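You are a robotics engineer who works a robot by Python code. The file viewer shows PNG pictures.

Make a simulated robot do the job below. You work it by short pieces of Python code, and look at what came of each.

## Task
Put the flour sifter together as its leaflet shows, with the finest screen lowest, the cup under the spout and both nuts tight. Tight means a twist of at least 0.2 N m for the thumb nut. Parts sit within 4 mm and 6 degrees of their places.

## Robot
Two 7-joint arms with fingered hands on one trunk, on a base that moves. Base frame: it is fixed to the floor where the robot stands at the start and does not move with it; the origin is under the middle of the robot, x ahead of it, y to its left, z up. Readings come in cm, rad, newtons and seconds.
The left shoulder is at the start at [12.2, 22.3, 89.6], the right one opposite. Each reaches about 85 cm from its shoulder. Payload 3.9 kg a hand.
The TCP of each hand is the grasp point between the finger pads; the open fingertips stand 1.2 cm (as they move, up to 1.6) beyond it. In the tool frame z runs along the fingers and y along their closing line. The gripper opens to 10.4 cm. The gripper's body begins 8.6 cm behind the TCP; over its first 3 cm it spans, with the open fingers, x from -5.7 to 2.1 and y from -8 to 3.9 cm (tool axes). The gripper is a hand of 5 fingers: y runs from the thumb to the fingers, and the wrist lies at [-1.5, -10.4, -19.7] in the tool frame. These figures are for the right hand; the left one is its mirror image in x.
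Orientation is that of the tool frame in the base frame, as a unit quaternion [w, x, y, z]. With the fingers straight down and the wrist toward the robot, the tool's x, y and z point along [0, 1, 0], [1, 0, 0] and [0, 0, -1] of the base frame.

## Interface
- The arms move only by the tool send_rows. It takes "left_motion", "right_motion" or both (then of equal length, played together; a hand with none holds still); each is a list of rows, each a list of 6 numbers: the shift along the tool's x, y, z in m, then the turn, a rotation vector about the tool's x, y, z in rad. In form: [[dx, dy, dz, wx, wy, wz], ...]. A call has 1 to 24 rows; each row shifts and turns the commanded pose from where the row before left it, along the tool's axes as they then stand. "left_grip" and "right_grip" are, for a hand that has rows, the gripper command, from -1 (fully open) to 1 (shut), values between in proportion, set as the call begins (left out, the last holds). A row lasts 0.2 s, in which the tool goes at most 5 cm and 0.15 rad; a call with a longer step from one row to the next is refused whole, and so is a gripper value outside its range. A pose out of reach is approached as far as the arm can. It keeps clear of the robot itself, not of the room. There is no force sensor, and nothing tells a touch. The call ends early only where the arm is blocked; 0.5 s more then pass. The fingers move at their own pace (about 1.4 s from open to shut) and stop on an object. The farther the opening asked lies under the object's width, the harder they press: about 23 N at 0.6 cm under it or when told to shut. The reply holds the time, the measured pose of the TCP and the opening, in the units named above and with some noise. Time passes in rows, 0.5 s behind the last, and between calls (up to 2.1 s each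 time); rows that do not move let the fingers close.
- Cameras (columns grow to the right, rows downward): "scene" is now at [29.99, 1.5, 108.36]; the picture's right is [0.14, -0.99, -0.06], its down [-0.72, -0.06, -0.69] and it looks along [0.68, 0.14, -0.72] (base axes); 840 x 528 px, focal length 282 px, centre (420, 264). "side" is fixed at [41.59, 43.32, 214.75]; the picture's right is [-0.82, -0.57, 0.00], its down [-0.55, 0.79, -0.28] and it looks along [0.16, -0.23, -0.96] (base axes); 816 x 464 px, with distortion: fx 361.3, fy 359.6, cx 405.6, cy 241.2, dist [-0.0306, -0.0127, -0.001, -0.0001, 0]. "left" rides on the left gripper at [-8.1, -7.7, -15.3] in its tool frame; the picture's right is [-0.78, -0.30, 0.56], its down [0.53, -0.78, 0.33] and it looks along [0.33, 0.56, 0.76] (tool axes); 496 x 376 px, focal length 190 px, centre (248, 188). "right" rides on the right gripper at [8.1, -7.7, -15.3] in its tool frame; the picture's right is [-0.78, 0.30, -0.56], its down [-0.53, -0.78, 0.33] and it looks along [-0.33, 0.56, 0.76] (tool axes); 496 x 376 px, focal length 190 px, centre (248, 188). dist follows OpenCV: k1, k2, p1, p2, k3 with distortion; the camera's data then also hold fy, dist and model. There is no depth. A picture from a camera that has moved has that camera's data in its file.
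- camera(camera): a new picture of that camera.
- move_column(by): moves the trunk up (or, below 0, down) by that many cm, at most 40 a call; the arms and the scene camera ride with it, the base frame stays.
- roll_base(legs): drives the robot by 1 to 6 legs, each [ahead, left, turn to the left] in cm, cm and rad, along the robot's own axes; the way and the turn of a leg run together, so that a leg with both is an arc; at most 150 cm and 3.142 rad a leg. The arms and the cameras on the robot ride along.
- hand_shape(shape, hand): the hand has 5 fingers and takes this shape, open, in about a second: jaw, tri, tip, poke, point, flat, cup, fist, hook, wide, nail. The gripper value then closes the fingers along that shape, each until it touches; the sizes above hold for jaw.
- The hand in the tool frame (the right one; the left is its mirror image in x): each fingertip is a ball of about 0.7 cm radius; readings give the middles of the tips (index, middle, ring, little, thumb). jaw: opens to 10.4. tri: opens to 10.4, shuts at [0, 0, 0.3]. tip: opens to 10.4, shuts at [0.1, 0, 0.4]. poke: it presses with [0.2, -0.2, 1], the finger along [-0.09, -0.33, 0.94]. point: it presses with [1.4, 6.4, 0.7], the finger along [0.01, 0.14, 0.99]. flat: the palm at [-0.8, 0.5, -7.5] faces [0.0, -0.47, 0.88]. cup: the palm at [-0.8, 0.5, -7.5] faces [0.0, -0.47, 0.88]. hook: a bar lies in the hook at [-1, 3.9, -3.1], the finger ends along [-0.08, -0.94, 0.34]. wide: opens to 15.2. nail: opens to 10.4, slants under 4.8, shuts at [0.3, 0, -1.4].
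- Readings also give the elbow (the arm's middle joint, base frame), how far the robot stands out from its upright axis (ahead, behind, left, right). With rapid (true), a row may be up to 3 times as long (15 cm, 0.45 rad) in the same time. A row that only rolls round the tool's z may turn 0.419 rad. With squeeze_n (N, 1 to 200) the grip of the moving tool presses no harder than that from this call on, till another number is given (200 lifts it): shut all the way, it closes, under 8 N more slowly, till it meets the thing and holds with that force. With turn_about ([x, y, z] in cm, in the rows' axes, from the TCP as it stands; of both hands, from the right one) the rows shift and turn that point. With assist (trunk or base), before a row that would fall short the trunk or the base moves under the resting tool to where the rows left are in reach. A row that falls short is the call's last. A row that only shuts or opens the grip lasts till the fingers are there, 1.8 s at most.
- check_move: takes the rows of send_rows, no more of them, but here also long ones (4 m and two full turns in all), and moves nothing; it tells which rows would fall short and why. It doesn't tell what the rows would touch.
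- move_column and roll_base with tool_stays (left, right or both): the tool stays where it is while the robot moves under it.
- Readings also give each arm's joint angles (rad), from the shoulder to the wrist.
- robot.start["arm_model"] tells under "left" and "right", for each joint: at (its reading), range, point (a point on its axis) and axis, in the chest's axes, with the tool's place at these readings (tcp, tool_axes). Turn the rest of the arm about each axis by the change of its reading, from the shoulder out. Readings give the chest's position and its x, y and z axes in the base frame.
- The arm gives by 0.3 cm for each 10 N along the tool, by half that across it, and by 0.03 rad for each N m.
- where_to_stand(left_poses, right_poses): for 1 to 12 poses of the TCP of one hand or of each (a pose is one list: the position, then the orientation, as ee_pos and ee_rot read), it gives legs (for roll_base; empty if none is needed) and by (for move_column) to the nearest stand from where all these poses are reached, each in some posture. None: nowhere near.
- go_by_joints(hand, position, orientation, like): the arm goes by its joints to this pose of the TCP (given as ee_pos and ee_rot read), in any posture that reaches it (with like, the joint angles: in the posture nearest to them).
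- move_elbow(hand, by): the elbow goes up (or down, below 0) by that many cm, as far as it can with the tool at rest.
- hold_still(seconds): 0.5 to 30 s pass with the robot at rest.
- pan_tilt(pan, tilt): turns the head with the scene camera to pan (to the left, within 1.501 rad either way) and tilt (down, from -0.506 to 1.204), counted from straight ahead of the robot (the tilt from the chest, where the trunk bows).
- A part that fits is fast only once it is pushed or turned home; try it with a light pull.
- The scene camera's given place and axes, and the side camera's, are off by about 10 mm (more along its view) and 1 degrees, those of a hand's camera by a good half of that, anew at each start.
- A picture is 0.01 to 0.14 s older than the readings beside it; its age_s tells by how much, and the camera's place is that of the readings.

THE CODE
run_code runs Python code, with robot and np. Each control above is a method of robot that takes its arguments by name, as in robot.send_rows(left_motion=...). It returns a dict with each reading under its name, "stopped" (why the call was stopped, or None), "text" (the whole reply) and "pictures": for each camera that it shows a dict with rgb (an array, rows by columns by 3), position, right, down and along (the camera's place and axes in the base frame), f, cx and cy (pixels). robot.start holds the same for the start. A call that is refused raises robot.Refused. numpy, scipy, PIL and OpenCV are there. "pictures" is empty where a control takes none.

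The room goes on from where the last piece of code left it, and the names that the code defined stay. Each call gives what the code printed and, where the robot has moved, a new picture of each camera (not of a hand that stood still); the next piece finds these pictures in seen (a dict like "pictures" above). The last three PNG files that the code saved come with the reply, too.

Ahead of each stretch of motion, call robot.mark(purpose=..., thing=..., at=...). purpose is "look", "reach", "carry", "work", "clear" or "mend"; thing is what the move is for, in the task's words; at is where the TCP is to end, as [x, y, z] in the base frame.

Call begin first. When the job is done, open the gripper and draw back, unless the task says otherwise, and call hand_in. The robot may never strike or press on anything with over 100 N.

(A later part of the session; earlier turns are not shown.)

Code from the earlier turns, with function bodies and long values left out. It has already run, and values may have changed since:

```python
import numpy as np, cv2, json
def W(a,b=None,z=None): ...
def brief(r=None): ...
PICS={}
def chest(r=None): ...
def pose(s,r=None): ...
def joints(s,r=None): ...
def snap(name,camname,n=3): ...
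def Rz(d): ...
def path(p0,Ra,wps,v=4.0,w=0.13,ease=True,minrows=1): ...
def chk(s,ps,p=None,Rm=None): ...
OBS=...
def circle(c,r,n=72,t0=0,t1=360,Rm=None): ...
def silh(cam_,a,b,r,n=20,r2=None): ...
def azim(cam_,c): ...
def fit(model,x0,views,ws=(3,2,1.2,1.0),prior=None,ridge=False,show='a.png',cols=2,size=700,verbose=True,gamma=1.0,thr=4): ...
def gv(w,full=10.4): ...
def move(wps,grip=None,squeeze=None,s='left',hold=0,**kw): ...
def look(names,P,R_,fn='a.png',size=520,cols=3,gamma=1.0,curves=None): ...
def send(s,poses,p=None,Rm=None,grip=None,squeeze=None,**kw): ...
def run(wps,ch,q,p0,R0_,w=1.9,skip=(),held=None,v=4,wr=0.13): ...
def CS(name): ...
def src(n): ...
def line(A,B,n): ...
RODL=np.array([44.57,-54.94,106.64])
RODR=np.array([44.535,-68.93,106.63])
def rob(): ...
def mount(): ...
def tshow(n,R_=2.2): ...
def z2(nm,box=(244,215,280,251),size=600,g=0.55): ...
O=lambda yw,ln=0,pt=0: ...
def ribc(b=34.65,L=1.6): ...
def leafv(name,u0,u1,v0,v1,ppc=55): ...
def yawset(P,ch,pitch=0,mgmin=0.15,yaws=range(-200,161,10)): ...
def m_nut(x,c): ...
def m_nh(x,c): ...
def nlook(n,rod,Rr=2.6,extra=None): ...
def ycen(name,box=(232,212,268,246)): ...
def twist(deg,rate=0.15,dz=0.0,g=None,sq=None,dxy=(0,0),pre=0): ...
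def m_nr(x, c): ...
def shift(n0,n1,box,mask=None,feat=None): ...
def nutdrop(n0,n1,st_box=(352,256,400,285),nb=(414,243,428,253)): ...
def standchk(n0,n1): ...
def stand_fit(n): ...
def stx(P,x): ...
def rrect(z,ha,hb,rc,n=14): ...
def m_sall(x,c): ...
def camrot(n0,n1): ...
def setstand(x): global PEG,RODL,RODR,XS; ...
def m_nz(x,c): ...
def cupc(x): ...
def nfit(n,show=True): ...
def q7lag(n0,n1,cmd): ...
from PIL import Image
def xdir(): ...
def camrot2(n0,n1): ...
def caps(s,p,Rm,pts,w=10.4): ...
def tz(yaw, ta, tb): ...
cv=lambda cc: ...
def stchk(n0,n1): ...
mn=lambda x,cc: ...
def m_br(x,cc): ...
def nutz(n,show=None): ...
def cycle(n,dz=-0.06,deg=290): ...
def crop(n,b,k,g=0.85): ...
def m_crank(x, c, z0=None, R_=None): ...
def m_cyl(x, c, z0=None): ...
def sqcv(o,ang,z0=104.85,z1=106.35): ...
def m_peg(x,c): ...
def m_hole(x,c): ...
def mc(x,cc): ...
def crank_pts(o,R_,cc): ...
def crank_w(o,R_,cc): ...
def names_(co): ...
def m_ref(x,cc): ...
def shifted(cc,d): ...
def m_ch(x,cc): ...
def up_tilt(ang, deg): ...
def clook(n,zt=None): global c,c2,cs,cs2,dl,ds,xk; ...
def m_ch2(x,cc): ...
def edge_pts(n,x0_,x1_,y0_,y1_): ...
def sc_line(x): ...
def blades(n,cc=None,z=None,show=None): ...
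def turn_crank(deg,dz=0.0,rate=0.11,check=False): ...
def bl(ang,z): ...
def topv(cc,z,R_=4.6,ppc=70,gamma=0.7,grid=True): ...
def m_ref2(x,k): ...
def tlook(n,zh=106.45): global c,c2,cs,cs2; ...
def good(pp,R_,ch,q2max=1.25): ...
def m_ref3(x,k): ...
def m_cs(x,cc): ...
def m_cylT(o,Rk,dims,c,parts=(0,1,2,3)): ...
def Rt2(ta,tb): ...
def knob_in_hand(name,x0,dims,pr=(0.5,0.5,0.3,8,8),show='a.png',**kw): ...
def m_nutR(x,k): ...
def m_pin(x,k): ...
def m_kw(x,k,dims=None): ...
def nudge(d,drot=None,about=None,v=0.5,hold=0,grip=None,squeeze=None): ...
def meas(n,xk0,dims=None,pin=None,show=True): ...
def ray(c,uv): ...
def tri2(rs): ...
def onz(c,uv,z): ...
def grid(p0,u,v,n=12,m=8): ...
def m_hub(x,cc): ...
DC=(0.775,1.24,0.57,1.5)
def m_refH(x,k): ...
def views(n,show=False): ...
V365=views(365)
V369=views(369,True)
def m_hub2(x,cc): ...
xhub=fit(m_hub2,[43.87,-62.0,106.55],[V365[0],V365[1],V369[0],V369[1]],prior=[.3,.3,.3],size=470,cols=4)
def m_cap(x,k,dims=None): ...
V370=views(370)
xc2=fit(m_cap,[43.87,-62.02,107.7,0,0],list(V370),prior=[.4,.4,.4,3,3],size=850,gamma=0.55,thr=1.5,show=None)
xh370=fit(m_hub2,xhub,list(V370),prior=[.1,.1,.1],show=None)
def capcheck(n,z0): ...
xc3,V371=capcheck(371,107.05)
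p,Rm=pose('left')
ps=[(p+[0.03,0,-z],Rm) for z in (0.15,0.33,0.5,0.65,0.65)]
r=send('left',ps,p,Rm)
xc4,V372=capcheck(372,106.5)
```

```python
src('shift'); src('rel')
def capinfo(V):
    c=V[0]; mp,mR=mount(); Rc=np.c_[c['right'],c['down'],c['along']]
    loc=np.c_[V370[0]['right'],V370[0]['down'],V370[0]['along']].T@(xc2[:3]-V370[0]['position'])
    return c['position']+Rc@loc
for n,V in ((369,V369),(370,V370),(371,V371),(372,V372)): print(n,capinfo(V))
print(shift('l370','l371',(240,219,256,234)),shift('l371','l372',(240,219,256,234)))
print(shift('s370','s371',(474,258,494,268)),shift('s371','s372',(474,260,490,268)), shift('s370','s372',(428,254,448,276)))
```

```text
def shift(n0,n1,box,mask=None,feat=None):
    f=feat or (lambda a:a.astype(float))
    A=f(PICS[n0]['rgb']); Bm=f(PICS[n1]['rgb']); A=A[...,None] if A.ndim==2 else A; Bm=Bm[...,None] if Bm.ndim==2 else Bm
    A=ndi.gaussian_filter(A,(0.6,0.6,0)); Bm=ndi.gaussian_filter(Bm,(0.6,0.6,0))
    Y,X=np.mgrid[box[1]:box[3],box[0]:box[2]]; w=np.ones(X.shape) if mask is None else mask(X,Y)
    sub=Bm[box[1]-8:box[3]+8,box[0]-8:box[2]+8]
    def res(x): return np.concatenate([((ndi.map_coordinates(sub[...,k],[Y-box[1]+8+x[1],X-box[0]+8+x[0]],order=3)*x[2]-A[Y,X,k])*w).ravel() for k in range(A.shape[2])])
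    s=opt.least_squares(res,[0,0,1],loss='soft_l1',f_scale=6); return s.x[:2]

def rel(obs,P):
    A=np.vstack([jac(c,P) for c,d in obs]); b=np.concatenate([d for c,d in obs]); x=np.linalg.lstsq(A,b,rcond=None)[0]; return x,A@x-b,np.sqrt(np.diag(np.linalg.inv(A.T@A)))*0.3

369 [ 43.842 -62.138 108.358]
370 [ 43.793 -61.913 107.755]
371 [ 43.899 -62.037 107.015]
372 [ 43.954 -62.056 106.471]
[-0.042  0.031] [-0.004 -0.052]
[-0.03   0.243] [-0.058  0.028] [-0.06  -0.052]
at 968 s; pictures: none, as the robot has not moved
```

```python
p,Rm=pose('left'); ps=[(p+[-0.03,0.02,-z],Rm) for z in (0.15,0.3,0.33,0.33)]
r=send('left',ps,p,Rm); print(r['stopped'],pose('left')[0]-p,r['left_width'],r['left_fingertips'])
snap('l373','left',4); snap('s373','scene',4); V373=views(373); print(capinfo(V373))
print('cap in hand',shift('l372','l373',(240,219,256,234)),'hub',shift('s372','s373',(474,260,490,268)),'knob',shift('s372','s373',(507,246,522,266)),'nut',shift('s372','s373',(428,254,448,276)))
look([V372[0],V372[1],V373[0],V373[1]],np.array([43.87,-62.52,106.8]),2.8,fn='b.png',cols=2,size=650,gamma=0.6)
```

```text
None [ 0.044  0.006 -0.15 ] 0.77 [[-0.91, 1.0, 0.44], [0.81, 1.16, 0.39], [2.52, -0.44, -6.51], [3.71, -0.57, -7.07], [0.01, -1.23, 0.25]]
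fit [0.015 0.01  0.032] +- [0.012 0.016 0.043] res ['0.24/106']
fit [ 0.049  0.039 -0.044] +- [0.041 0.021 0.043] res ['0.10/60']
[ 43.943 -62.083 106.406]
cap in hand [-0.338  0.158] hub [-0.091 -0.054] knob [0.093 0.123] nut [ 0.041 -0.083]
at 969 s; pictures: scene, side, b.png
```

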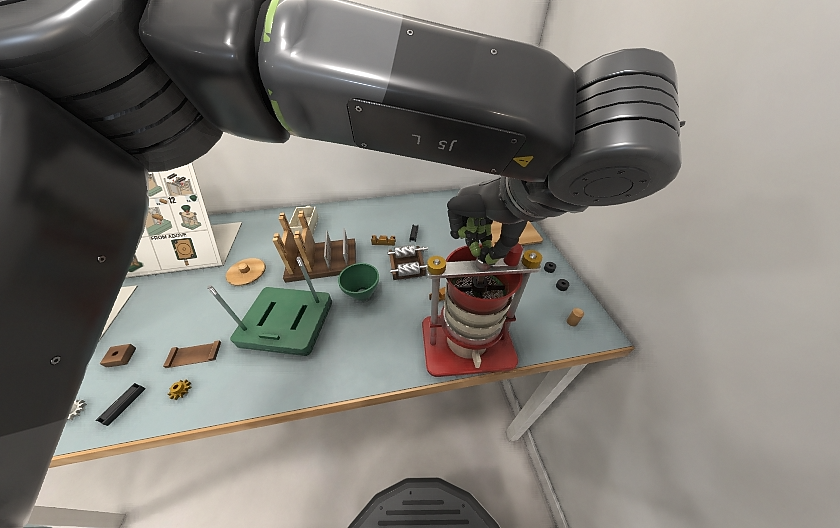

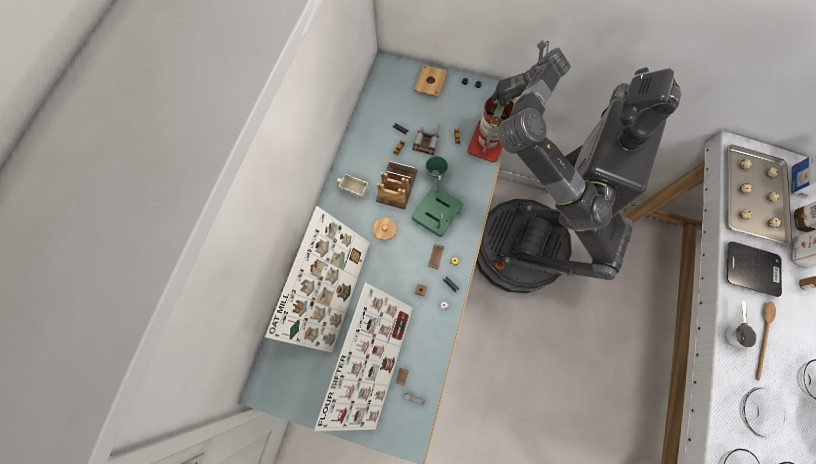

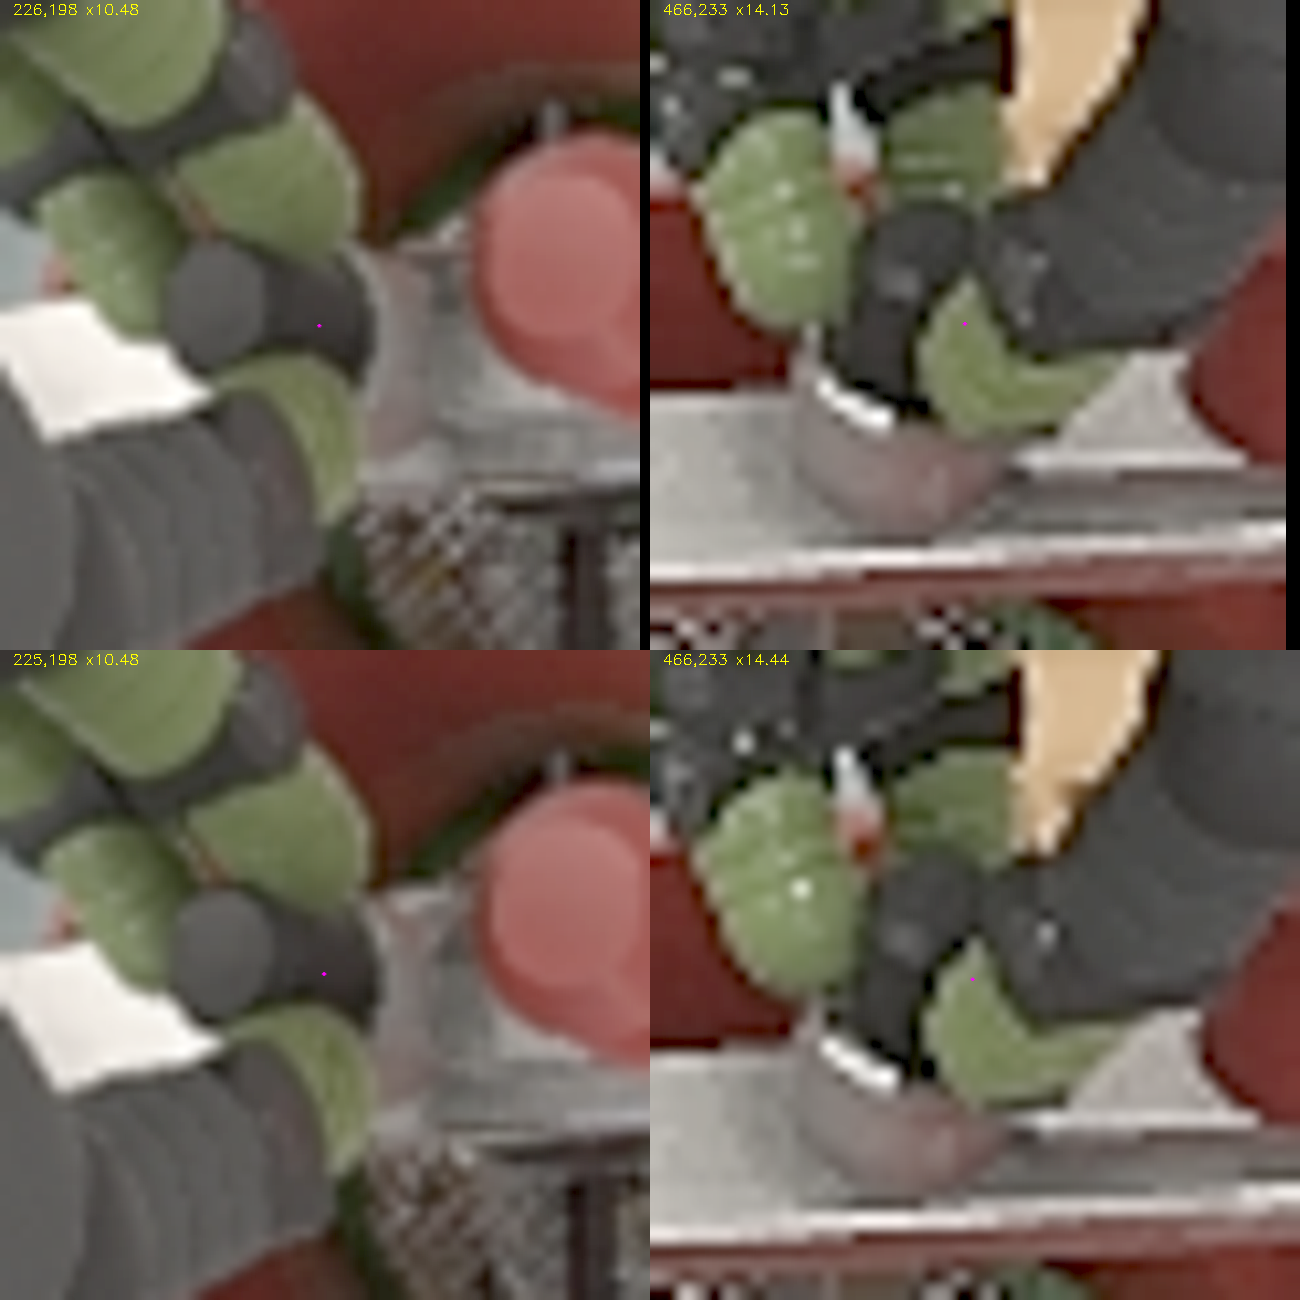

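```python
p,Rm=pose('left')
robot.mark(purpose='clear',thing='black cap',at=W(*(p+[0,0,4.5])).tolist())
ps=[(p+[0,0,z],Rm) for z in (0.28,0.38,1.0,2.5,4.5)]
r=send('left',ps,p,Rm,grip=gv(2.8)); print(r['stopped'],pose('left')[0]-p,r['left_width'])
snap('l374','left',4); snap('s374','scene',4); V374=views(374)
xc5=fit(lambda x,k:m_cylT(np.array(x[:3]),Rt2(x[3],x[4]),DC,k)[:2]+m_cylT(np.array(x[:3]),Rt2(x[3],x[4]),DC,k)[3:],[43.88,-62.02,106.47,0,0],list(V374),prior=[.3,.3,.3,4,4],size=700,gamma=0.6,thr=1.5,ws=(2,1.5,1,1))
look(list(V374),np.array([43.7,-63.5,106.5]),5.5,fn='b.png',cols=2,size=850,gamma=0.8)
```

```text
None [0.082 0.057 4.26 ] 2.79
fit [-0.042  0.016  0.001] +- [0.013 0.016 0.056] res ['0.20/113']
fit [ 0.059  0.036 -0.056] +- [0.041 0.02  0.043] res ['0.10/59']
fit [ 43.89  -62.018 106.493  -0.897  -2.505] +- [0.019 0.022 0.013 0.837 0.966] res ['0.15/62', '0.24/63']
at 970 s; pictures: scene, left, side, a.png, b.png
```

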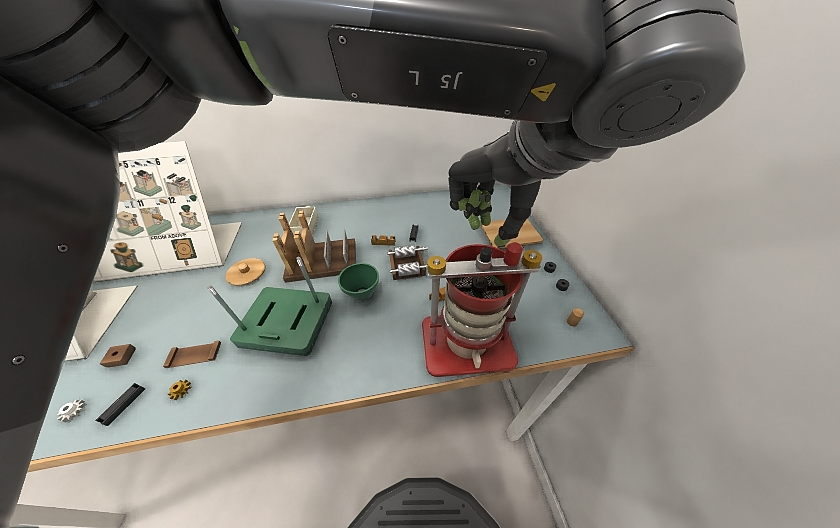

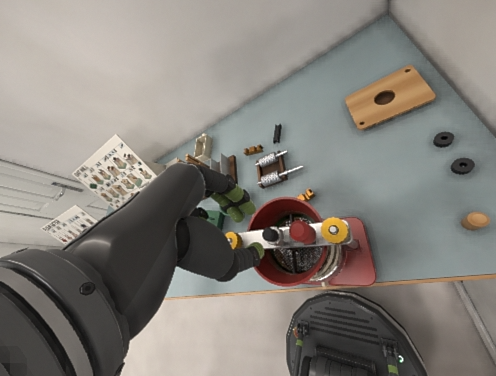

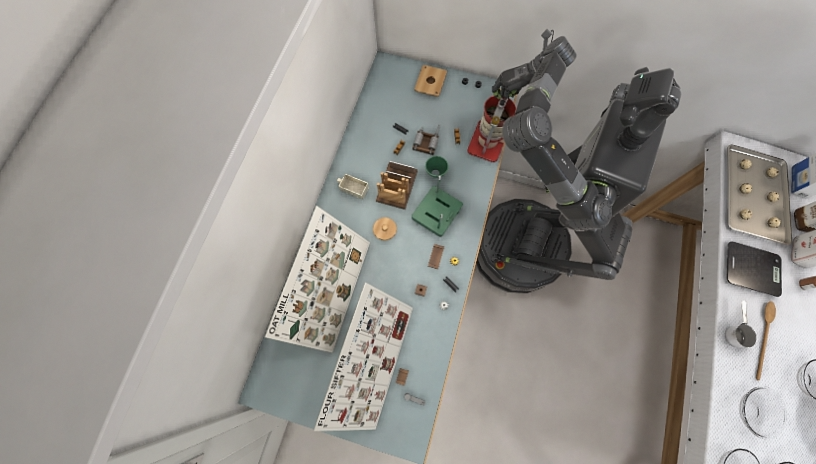

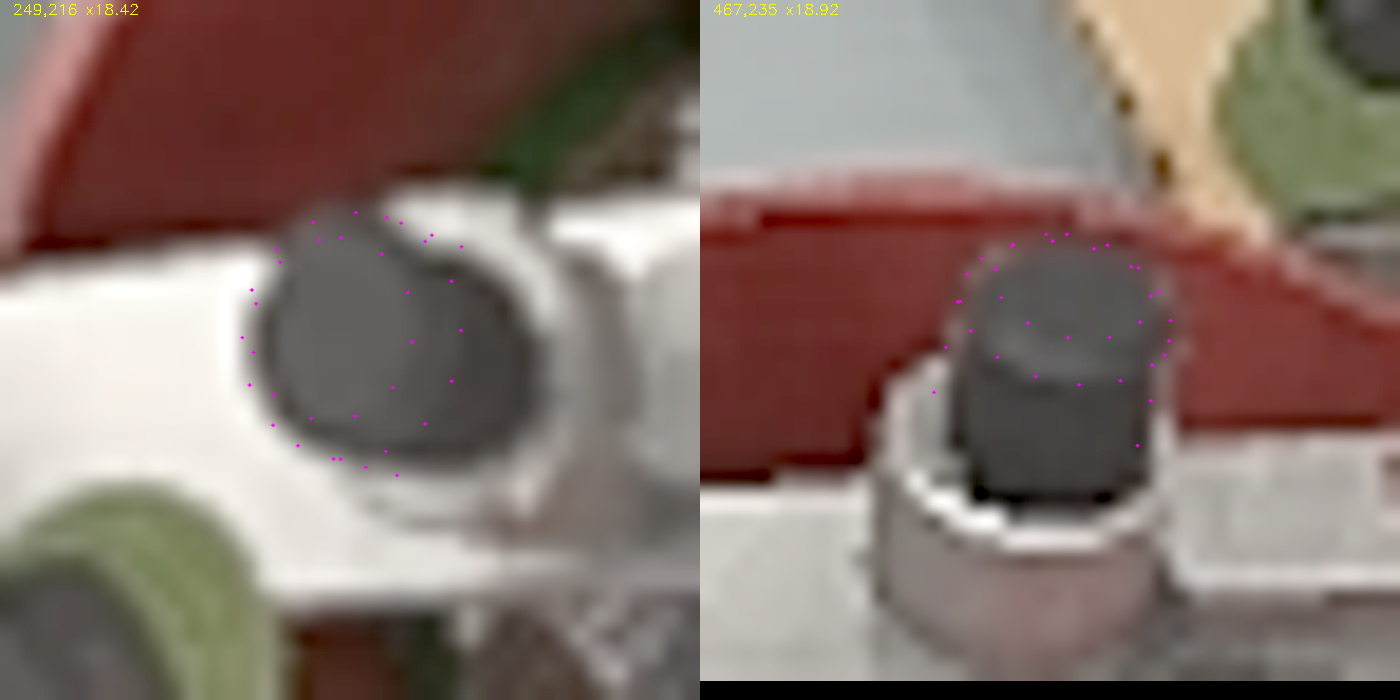

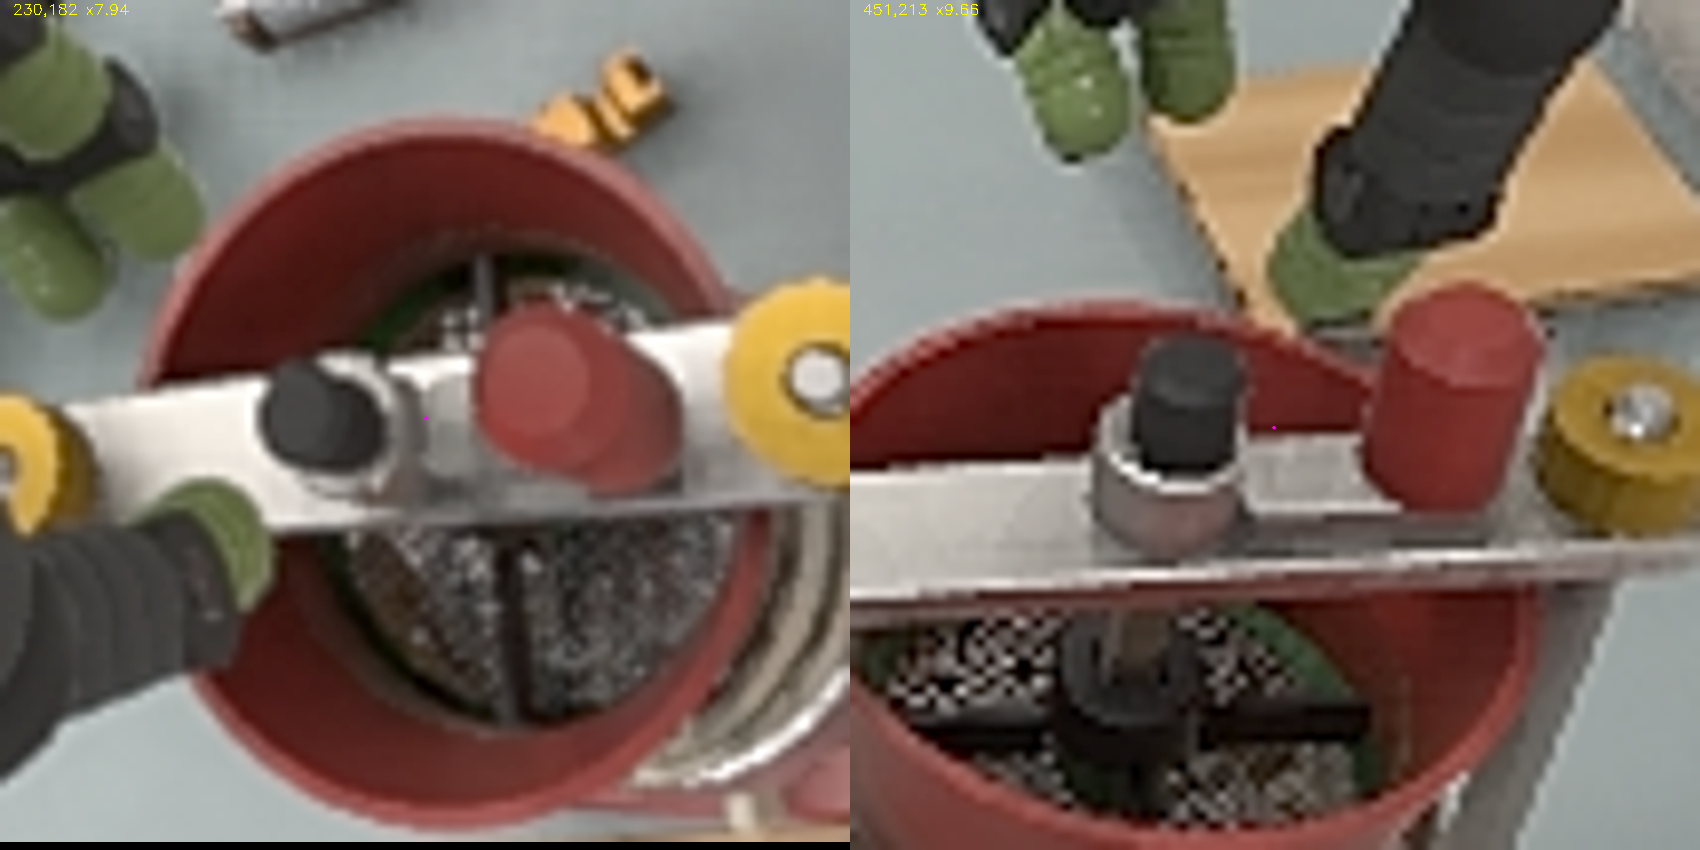

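```python
p,Rm=pose('left'); q=joints('left'); ch=chest()
OBS['cap']=(line([43.88,-62.02,106.5],[43.88,-62.02,107.3],3),0.8)
for tgt in ((52,-32,113),(50,-25,113),(48,-36,114)):
    w5=[(p+[1.5,4,1.5],Rm),(tgt,O(20))]
    print(tgt,run(w5,ch,q,p,Rm,w=10.4)[2], chk('left',path(p,Rm,w5)))
```

```text
(52, -32, 113) n9 err0.000 mg0.23(j6) q6 1.75..1.77 dq0.12 cl 5.3 thumb-cap qend [ 2.25  0.83 -1.71  2.07 -1.69  1.75 -1.48] el [ 35.  -5. 129.] every row is in reach
(50, -25, 113) n11 err0.000 mg0.23(j6) q6 1.77..1.78 dq0.13 cl 5.2 thumb-cap qend [ 2.3   1.07 -1.7   2.18 -1.7   1.78 -1.61] el [ 31.   1. 126.] every row is in reach
(48, -36, 114) n8 err0.000 mg0.19(j6) q6 1.77..1.82 dq0.12 cl 5.2 thumb-cap qend [ 2.28  0.72 -1.65  2.11 -1.59  1.82 -1.32] el [ 36.  -8. 131.] every row is in reach
at 970 s; pictures: scene, side
```

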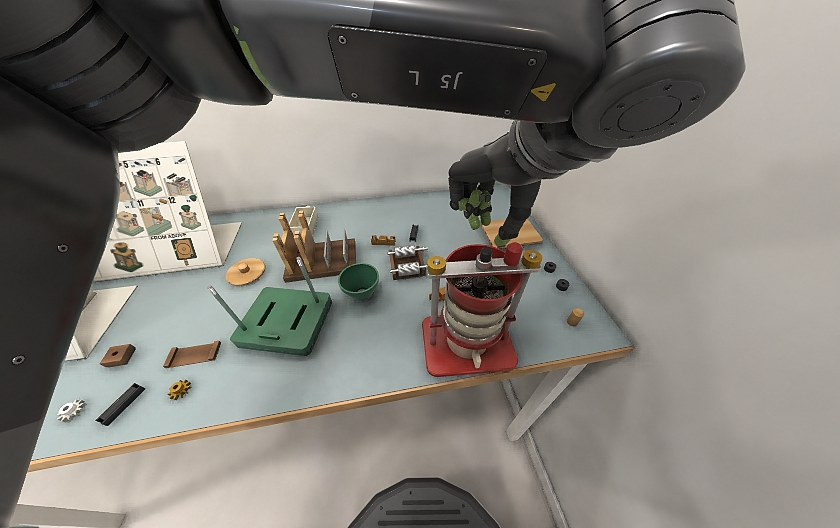

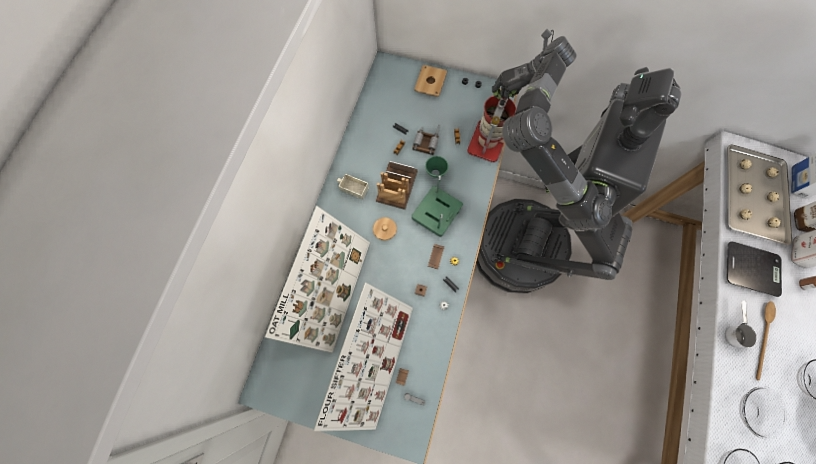

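```python
p,Rm=pose('left'); tgt=np.array([50,-27,113.])
robot.mark(purpose='clear',thing='flour sifter',at=W(*tgt).tolist())
r=move([(p+[1.5,4,1.5],Rm),(tgt,O(20))],grip=-1); print(r['stopped']); brief()
snap('s375','scene',8); snap('l375','left',4); snap('d375','side',6)
look([CS('s375'),'d375'],np.array([43.8,-62,95]),17,fn='a.png',cols=2,size=930,gamma=0.85)
```

```text
None
t 973.6 robot a,b [  6.112 -45.64 ] h 0.149 trunk [-27.1, 12.1] out [46.3, 38.5, 55.7, 40.5] head [-0.002, 0.749]
  left T [ 49.757 -27.082 112.84 ] w 9.61 tri q [2.342, 1.012, -1.756, 2.187, -1.66, 1.754, -1.543] elbowT [ 31.809  -0.175 127.54 ]
  right T [ -2.933 -73.889  34.54 ] w 10.37 jaw q [-0.229, 0.375, -0.651, 0.742, 0.442, -0.473, 0.574] elbowT [ -4.23  -77.662  85.21 ]
at 978 s; pictures: scene, left, side, a.png
```

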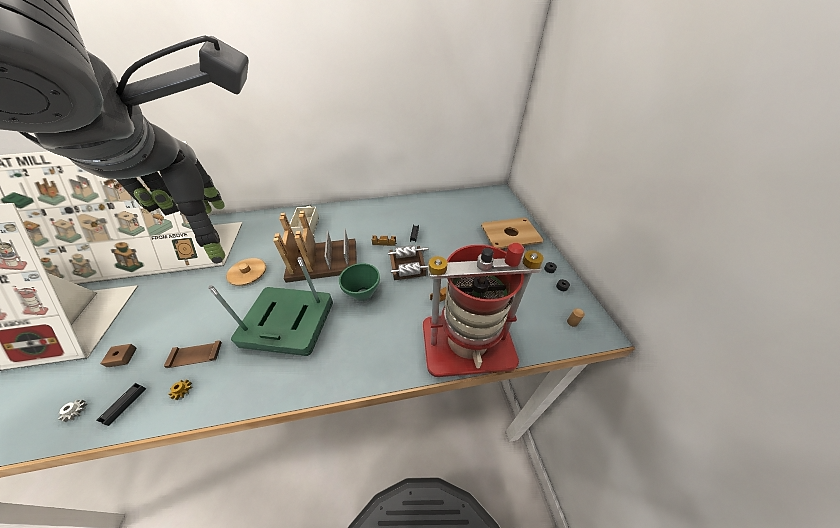

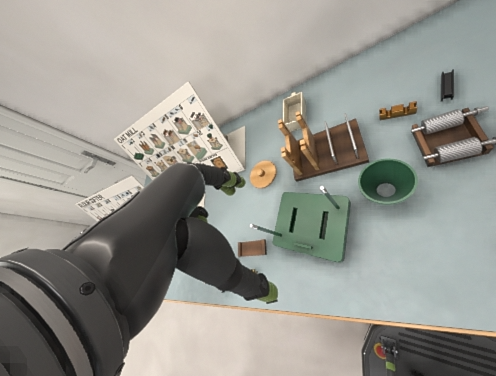

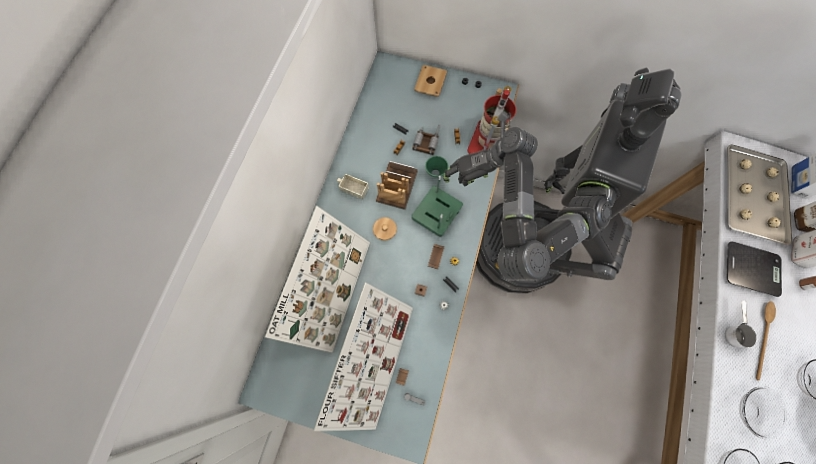

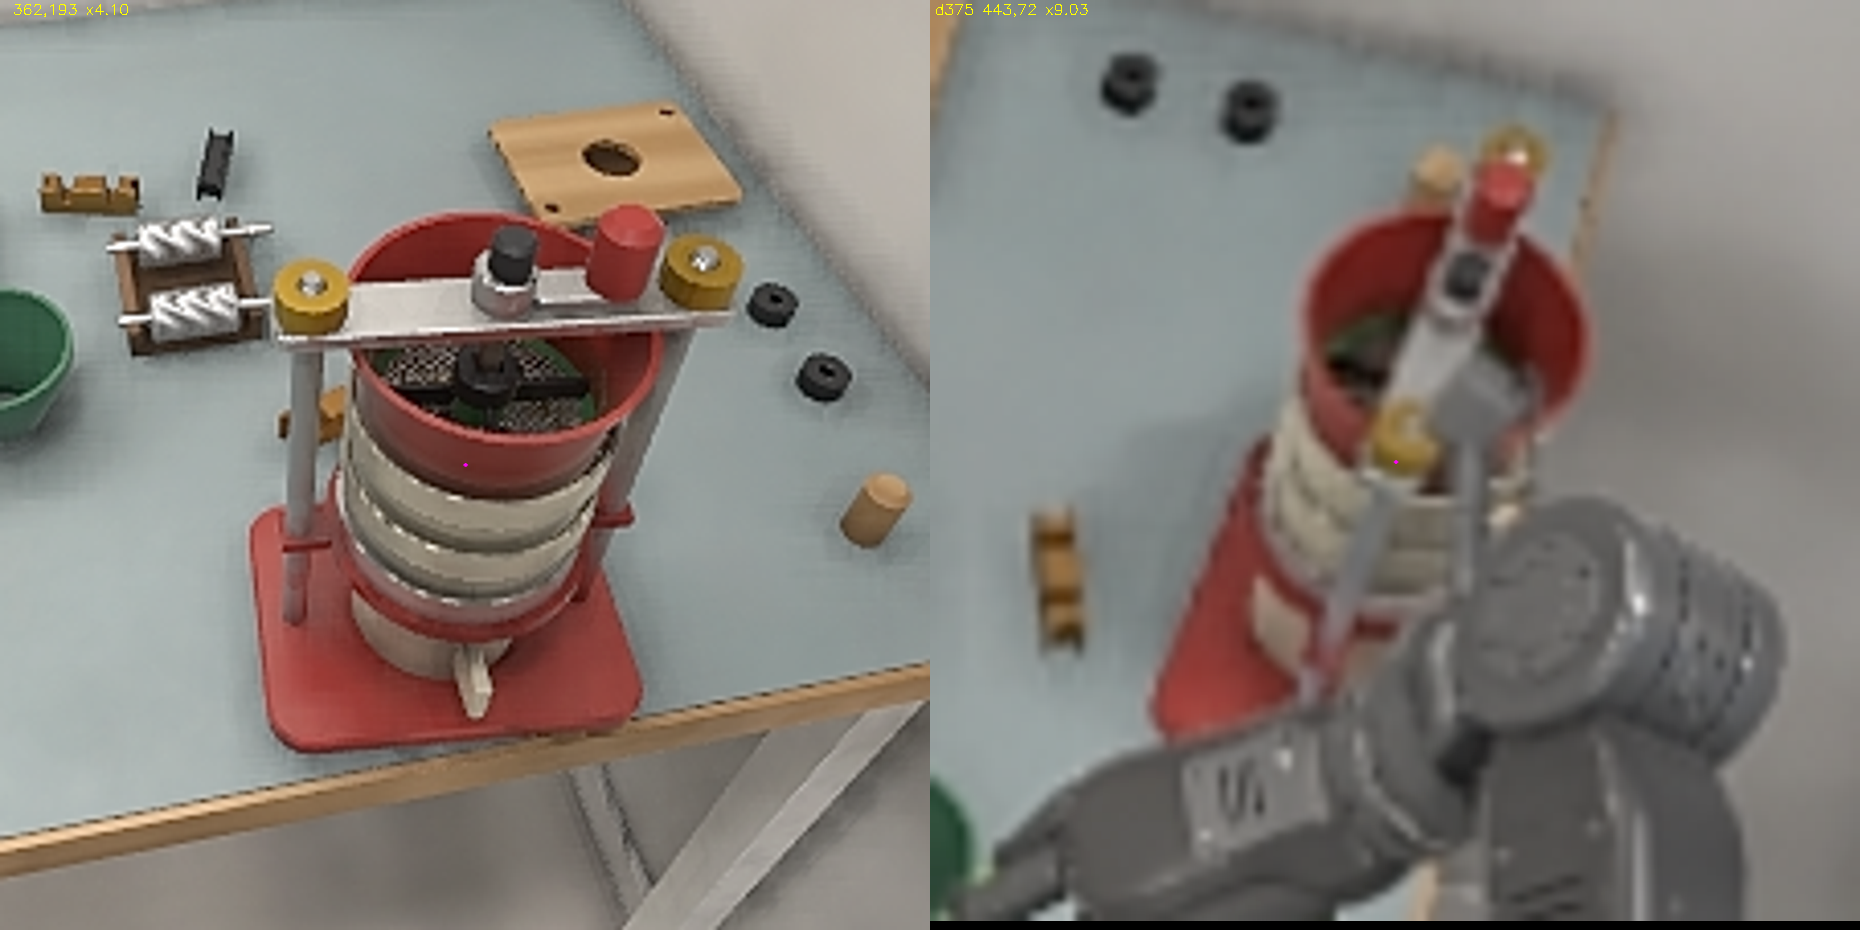

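```python
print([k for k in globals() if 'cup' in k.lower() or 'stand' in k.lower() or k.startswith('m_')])
a0=Image.fromarray(PICS['sd0']['rgb']).crop((230,40,530,464)).resize((750,1060),Image.BICUBIC); a1=Image.fromarray(PICS['d375']['rgb']).crop((230,40,530,464)).resize((750,1060),Image.BICUBIC)
im=Image.new('RGB',(1500,1060)); im.paste(a0,(0,0)); im.paste(a1,(750,0)); im.save('a.png')
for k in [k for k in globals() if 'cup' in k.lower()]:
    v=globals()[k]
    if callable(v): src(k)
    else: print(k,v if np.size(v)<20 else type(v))
```

```text
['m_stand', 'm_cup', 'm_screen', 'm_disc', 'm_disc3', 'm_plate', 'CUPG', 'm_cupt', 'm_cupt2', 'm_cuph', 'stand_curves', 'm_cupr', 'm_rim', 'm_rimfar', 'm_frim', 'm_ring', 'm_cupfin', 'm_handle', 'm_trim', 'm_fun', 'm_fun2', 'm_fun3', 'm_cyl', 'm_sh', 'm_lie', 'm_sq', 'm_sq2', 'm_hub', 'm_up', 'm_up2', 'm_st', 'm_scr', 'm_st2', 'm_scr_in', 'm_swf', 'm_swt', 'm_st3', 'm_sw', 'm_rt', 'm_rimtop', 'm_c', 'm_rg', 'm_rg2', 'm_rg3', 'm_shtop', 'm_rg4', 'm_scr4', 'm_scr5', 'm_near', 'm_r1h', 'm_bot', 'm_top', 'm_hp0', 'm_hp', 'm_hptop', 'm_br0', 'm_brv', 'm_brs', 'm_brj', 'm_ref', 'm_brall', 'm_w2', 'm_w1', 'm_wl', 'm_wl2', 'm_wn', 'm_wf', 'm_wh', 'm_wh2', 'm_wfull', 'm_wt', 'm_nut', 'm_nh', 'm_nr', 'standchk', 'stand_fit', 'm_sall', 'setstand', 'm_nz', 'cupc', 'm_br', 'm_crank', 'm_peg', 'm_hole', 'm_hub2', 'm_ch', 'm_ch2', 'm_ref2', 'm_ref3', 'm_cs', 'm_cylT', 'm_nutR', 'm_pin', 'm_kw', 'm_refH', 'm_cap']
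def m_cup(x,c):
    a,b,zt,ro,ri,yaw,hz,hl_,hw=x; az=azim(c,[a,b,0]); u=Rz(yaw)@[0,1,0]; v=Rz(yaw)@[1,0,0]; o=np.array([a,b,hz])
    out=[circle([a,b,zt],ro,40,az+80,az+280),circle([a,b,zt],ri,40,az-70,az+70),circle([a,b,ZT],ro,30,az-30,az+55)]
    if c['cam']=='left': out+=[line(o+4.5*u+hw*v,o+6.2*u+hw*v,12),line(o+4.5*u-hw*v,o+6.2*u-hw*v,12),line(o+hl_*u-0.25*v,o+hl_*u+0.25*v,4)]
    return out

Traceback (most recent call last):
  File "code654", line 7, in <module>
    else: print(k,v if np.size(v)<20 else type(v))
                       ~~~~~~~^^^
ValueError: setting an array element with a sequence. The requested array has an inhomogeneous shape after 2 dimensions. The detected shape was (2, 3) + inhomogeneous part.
at 978 s; pictures: a.png
```

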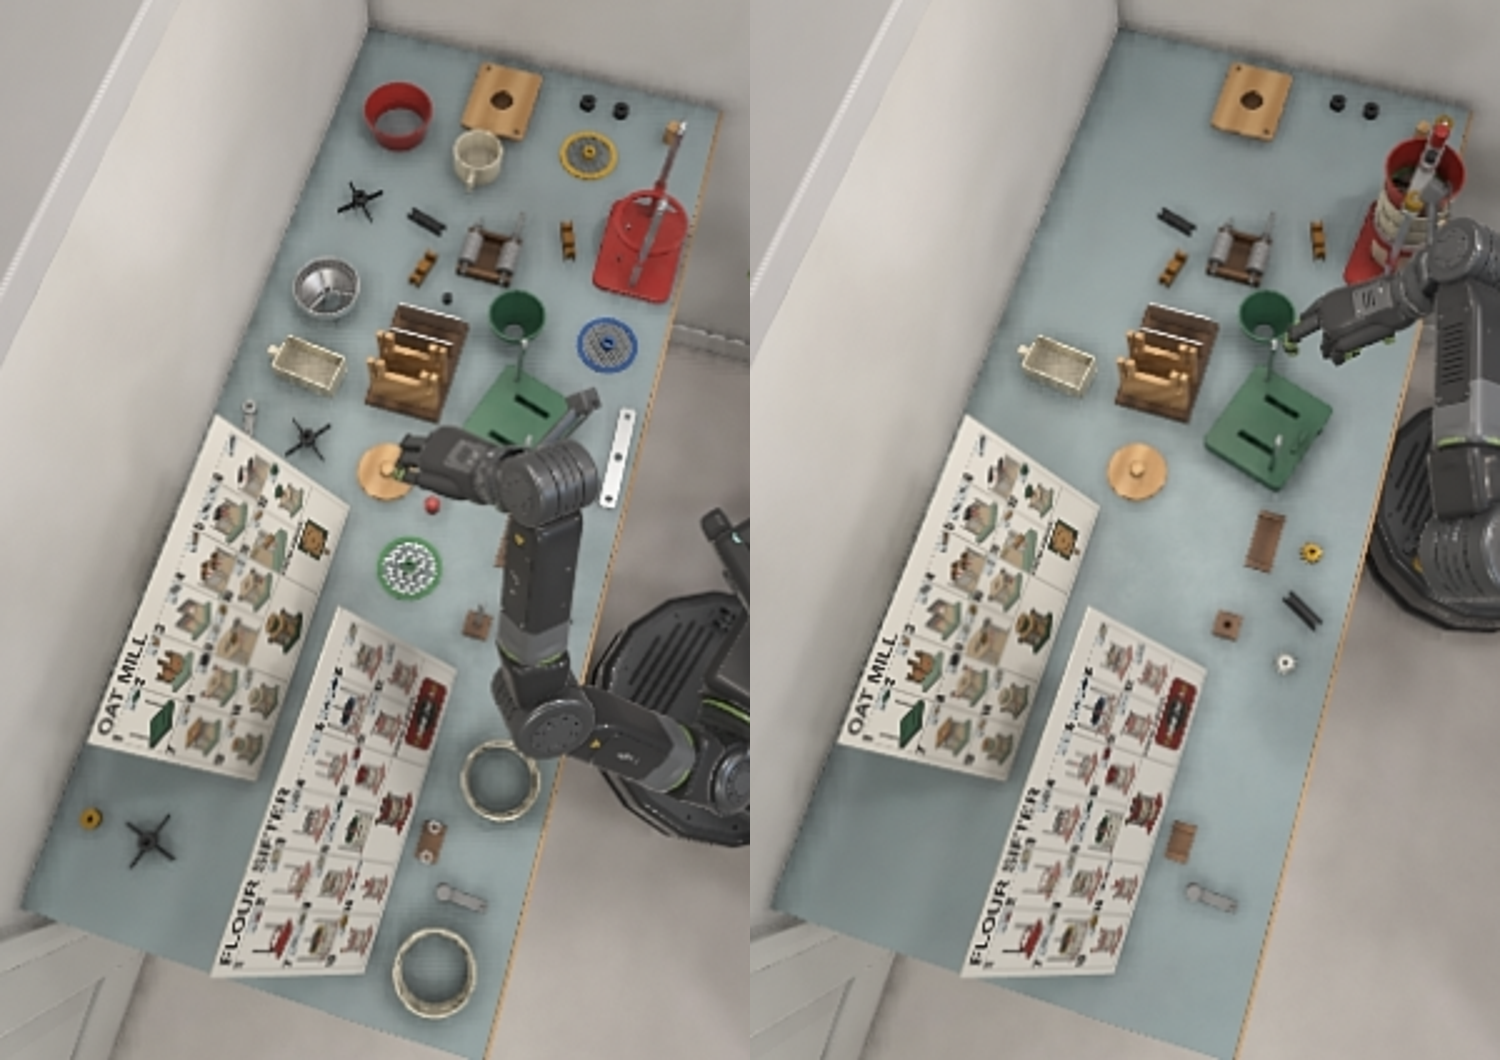

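```python
s375=shifted(CS('s375'),fit(m_ref,[0.03,0.04,-0.04],[CS('s375')],prior=[.5,.5,.1],show=None))
AX=(RODL[:2]+RODR[:2])/2; print('axis',AX,'stand yaw',np.degrees(np.arctan2(*(RODL[:2]-RODR[:2])[::-1]))-90)
def m_cupF(x,c):
    a,b,yaw,R_=x; o=np.array([a,b,0.]); az=azim(c,o); u=Rz(yaw)@[-1,0,0]; v=np.cross([0,0,1.],u); h=o+[0,0,87.2]; hw=0.3
    return [circle([a,b,83.35],R_,30,az-65,az+10),circle([a,b,83.35],R_,6,az+40,az+52),line(h+4.9*u+hw*v,h+6.2*u+hw*v,8),line(h+4.9*u-hw*v,h+6.2*u-hw*v,8)]
xcup=fit(m_cupF,[AX[0],AX[1],-5.6,3.6],[s375],prior=[.5,.5,5,.1],cols=1,size=900,gamma=0.8,ws=(2,1.5,1,1),thr=2)
print('cup - axis',xcup[:2]-AX)
look([s375,V374[0],V365[0]],np.array([41.5,-62,86]),8,fn='b.png',cols=3,size=620,gamma=0.8,curves=lambda k:m_cupF([AX[0],AX[1],-5.6,3.6],k)+[circle([AX[0],AX[1],83.35],3.6,60)])
```

```text
fit [ 0.051  0.033 -0.059] +- [0.039 0.021 0.042] res ['0.11/60']
axis [ 43.774 -62.115] stand yaw -5.77334153675352
fit [ 43.78  -61.723   2.101   3.6  ] +- [0.054 0.045 0.519 0.056] res ['0.14/50']
cup - axis [0.006 0.392]
at 978 s; pictures: a.png, b.png
```

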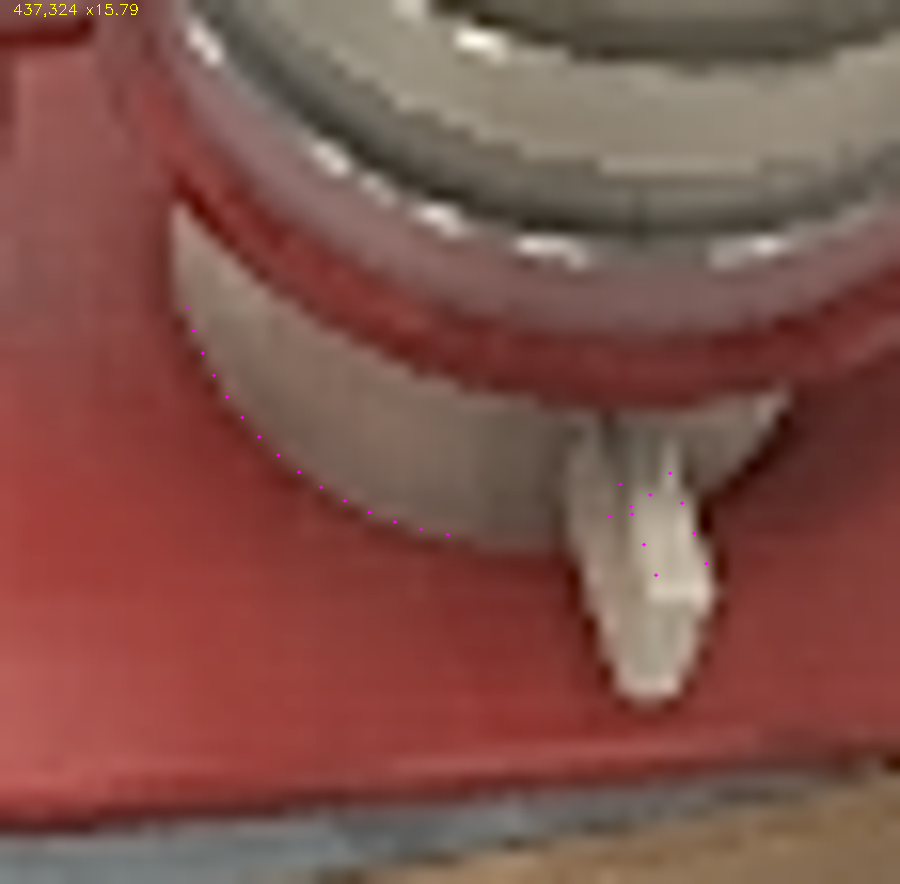

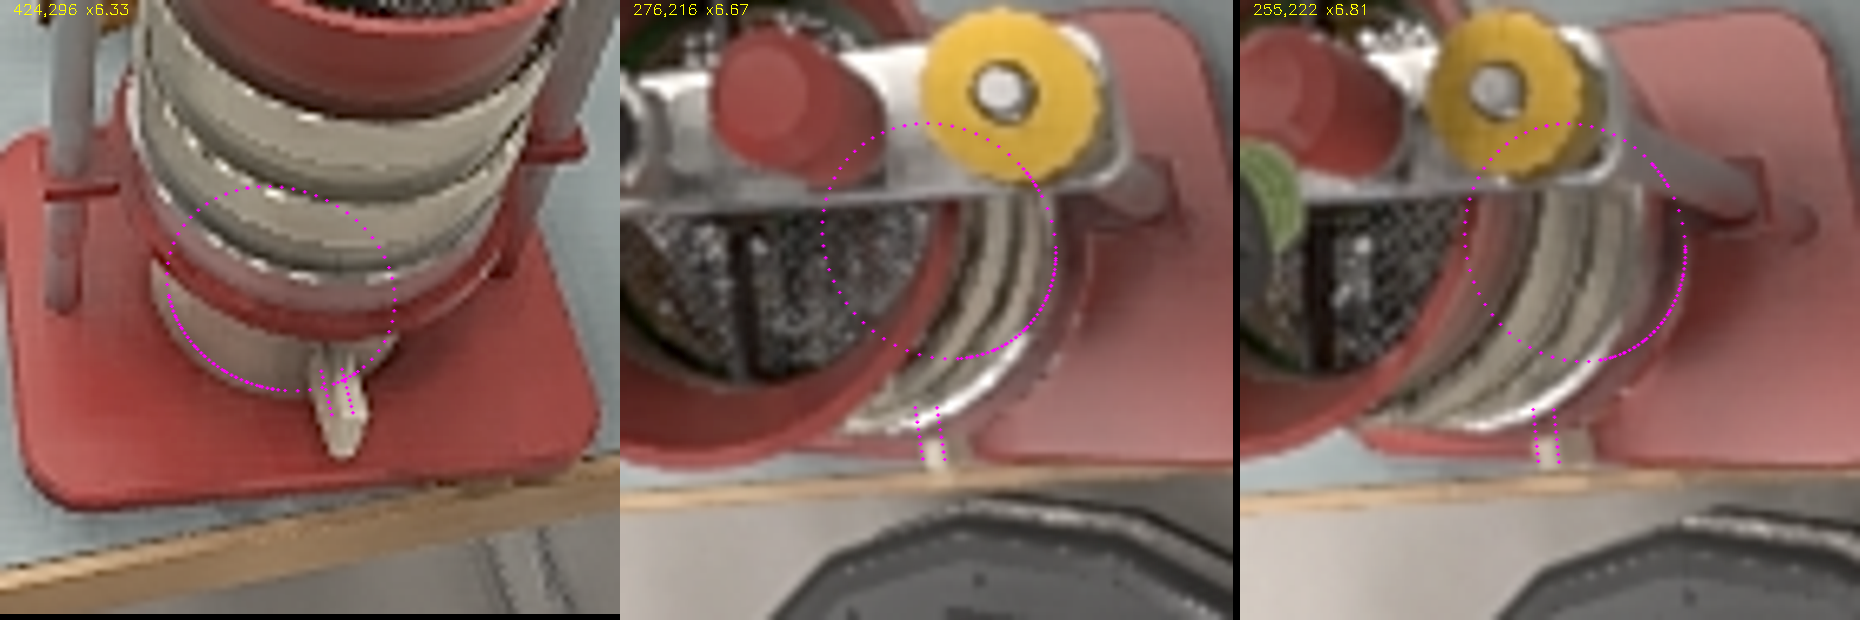

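```python
def m_cupG(x,c):
    a,b,yaw,R_,hz=x; o=np.array([a,b,0.]); az=azim(c,o); u=Rz(yaw)@[-1,0,0]; v=np.cross([0,0,1.],u); h=o+[0,0,hz]; hw=0.33
    if c['cam']=='scene':
        return [circle([a,b,83.35],R_,30,az-72,az+18),circle([a,b,83.35],R_,10,az+62,az+80),line(h+5.3*u+hw*v,h+6.2*u+hw*v,6),line(h+5.3*u-hw*v,h+6.2*u-hw*v,6),line(h+6.55*u-0.2*v,h+6.55*u+0.2*v,4)]
    return [line(h+5.6*u+hw*v,h+6.3*u+hw*v,6),line(h+5.6*u-hw*v,h+6.3*u-hw*v,6)]
xcup=fit(m_cupG,[AX[0],AX[1],-5.6,3.85,87.2],[s375,V374[0],V365[0]],prior=[.5,.5,5,.15,.3],cols=3,size=620,gamma=0.8,ws=(2,1.5,1,1),thr=2)
print('cup - axis',xcup[:2]-AX,'yaw to stand',xcup[2]+5.7)
# reference at the same height: the rods' feet
def m_feet(x,c):
    d=np.r_[x[:2],0]; out=[]
    for rd in (RODL,RODR):
        o=np.r_[rd[:2],83.35]+d; out+=silh(c,o+[0,0,0.3],o+[0,0,3.2],x[2],8)+[circle(o,x[2],6,azim(c,o)-60,azim(c,o)+60)]
    return out
xf=fit(m_feet,[0,0,0.55],[s375],prior=[.4,.4,.1],cols=1,size=900,gamma=0.7,ws=(1.5,1,1),thr=1.5,show='b.png')
```

```text
fit [ 43.946 -62.096  -5.232   3.991  87.345] +- [0.031 0.017 0.231 0.023 0.05 ] res ['0.12/56', '0.38/11', '0.10/11']
cup - axis [0.172 0.019] yaw to stand 0.4678046696839777
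fit [ 0.09  -0.052  0.584] +- [0.026 0.017 0.013] res ['0.14/43']
at 978 s; pictures: a.png, b.png
```

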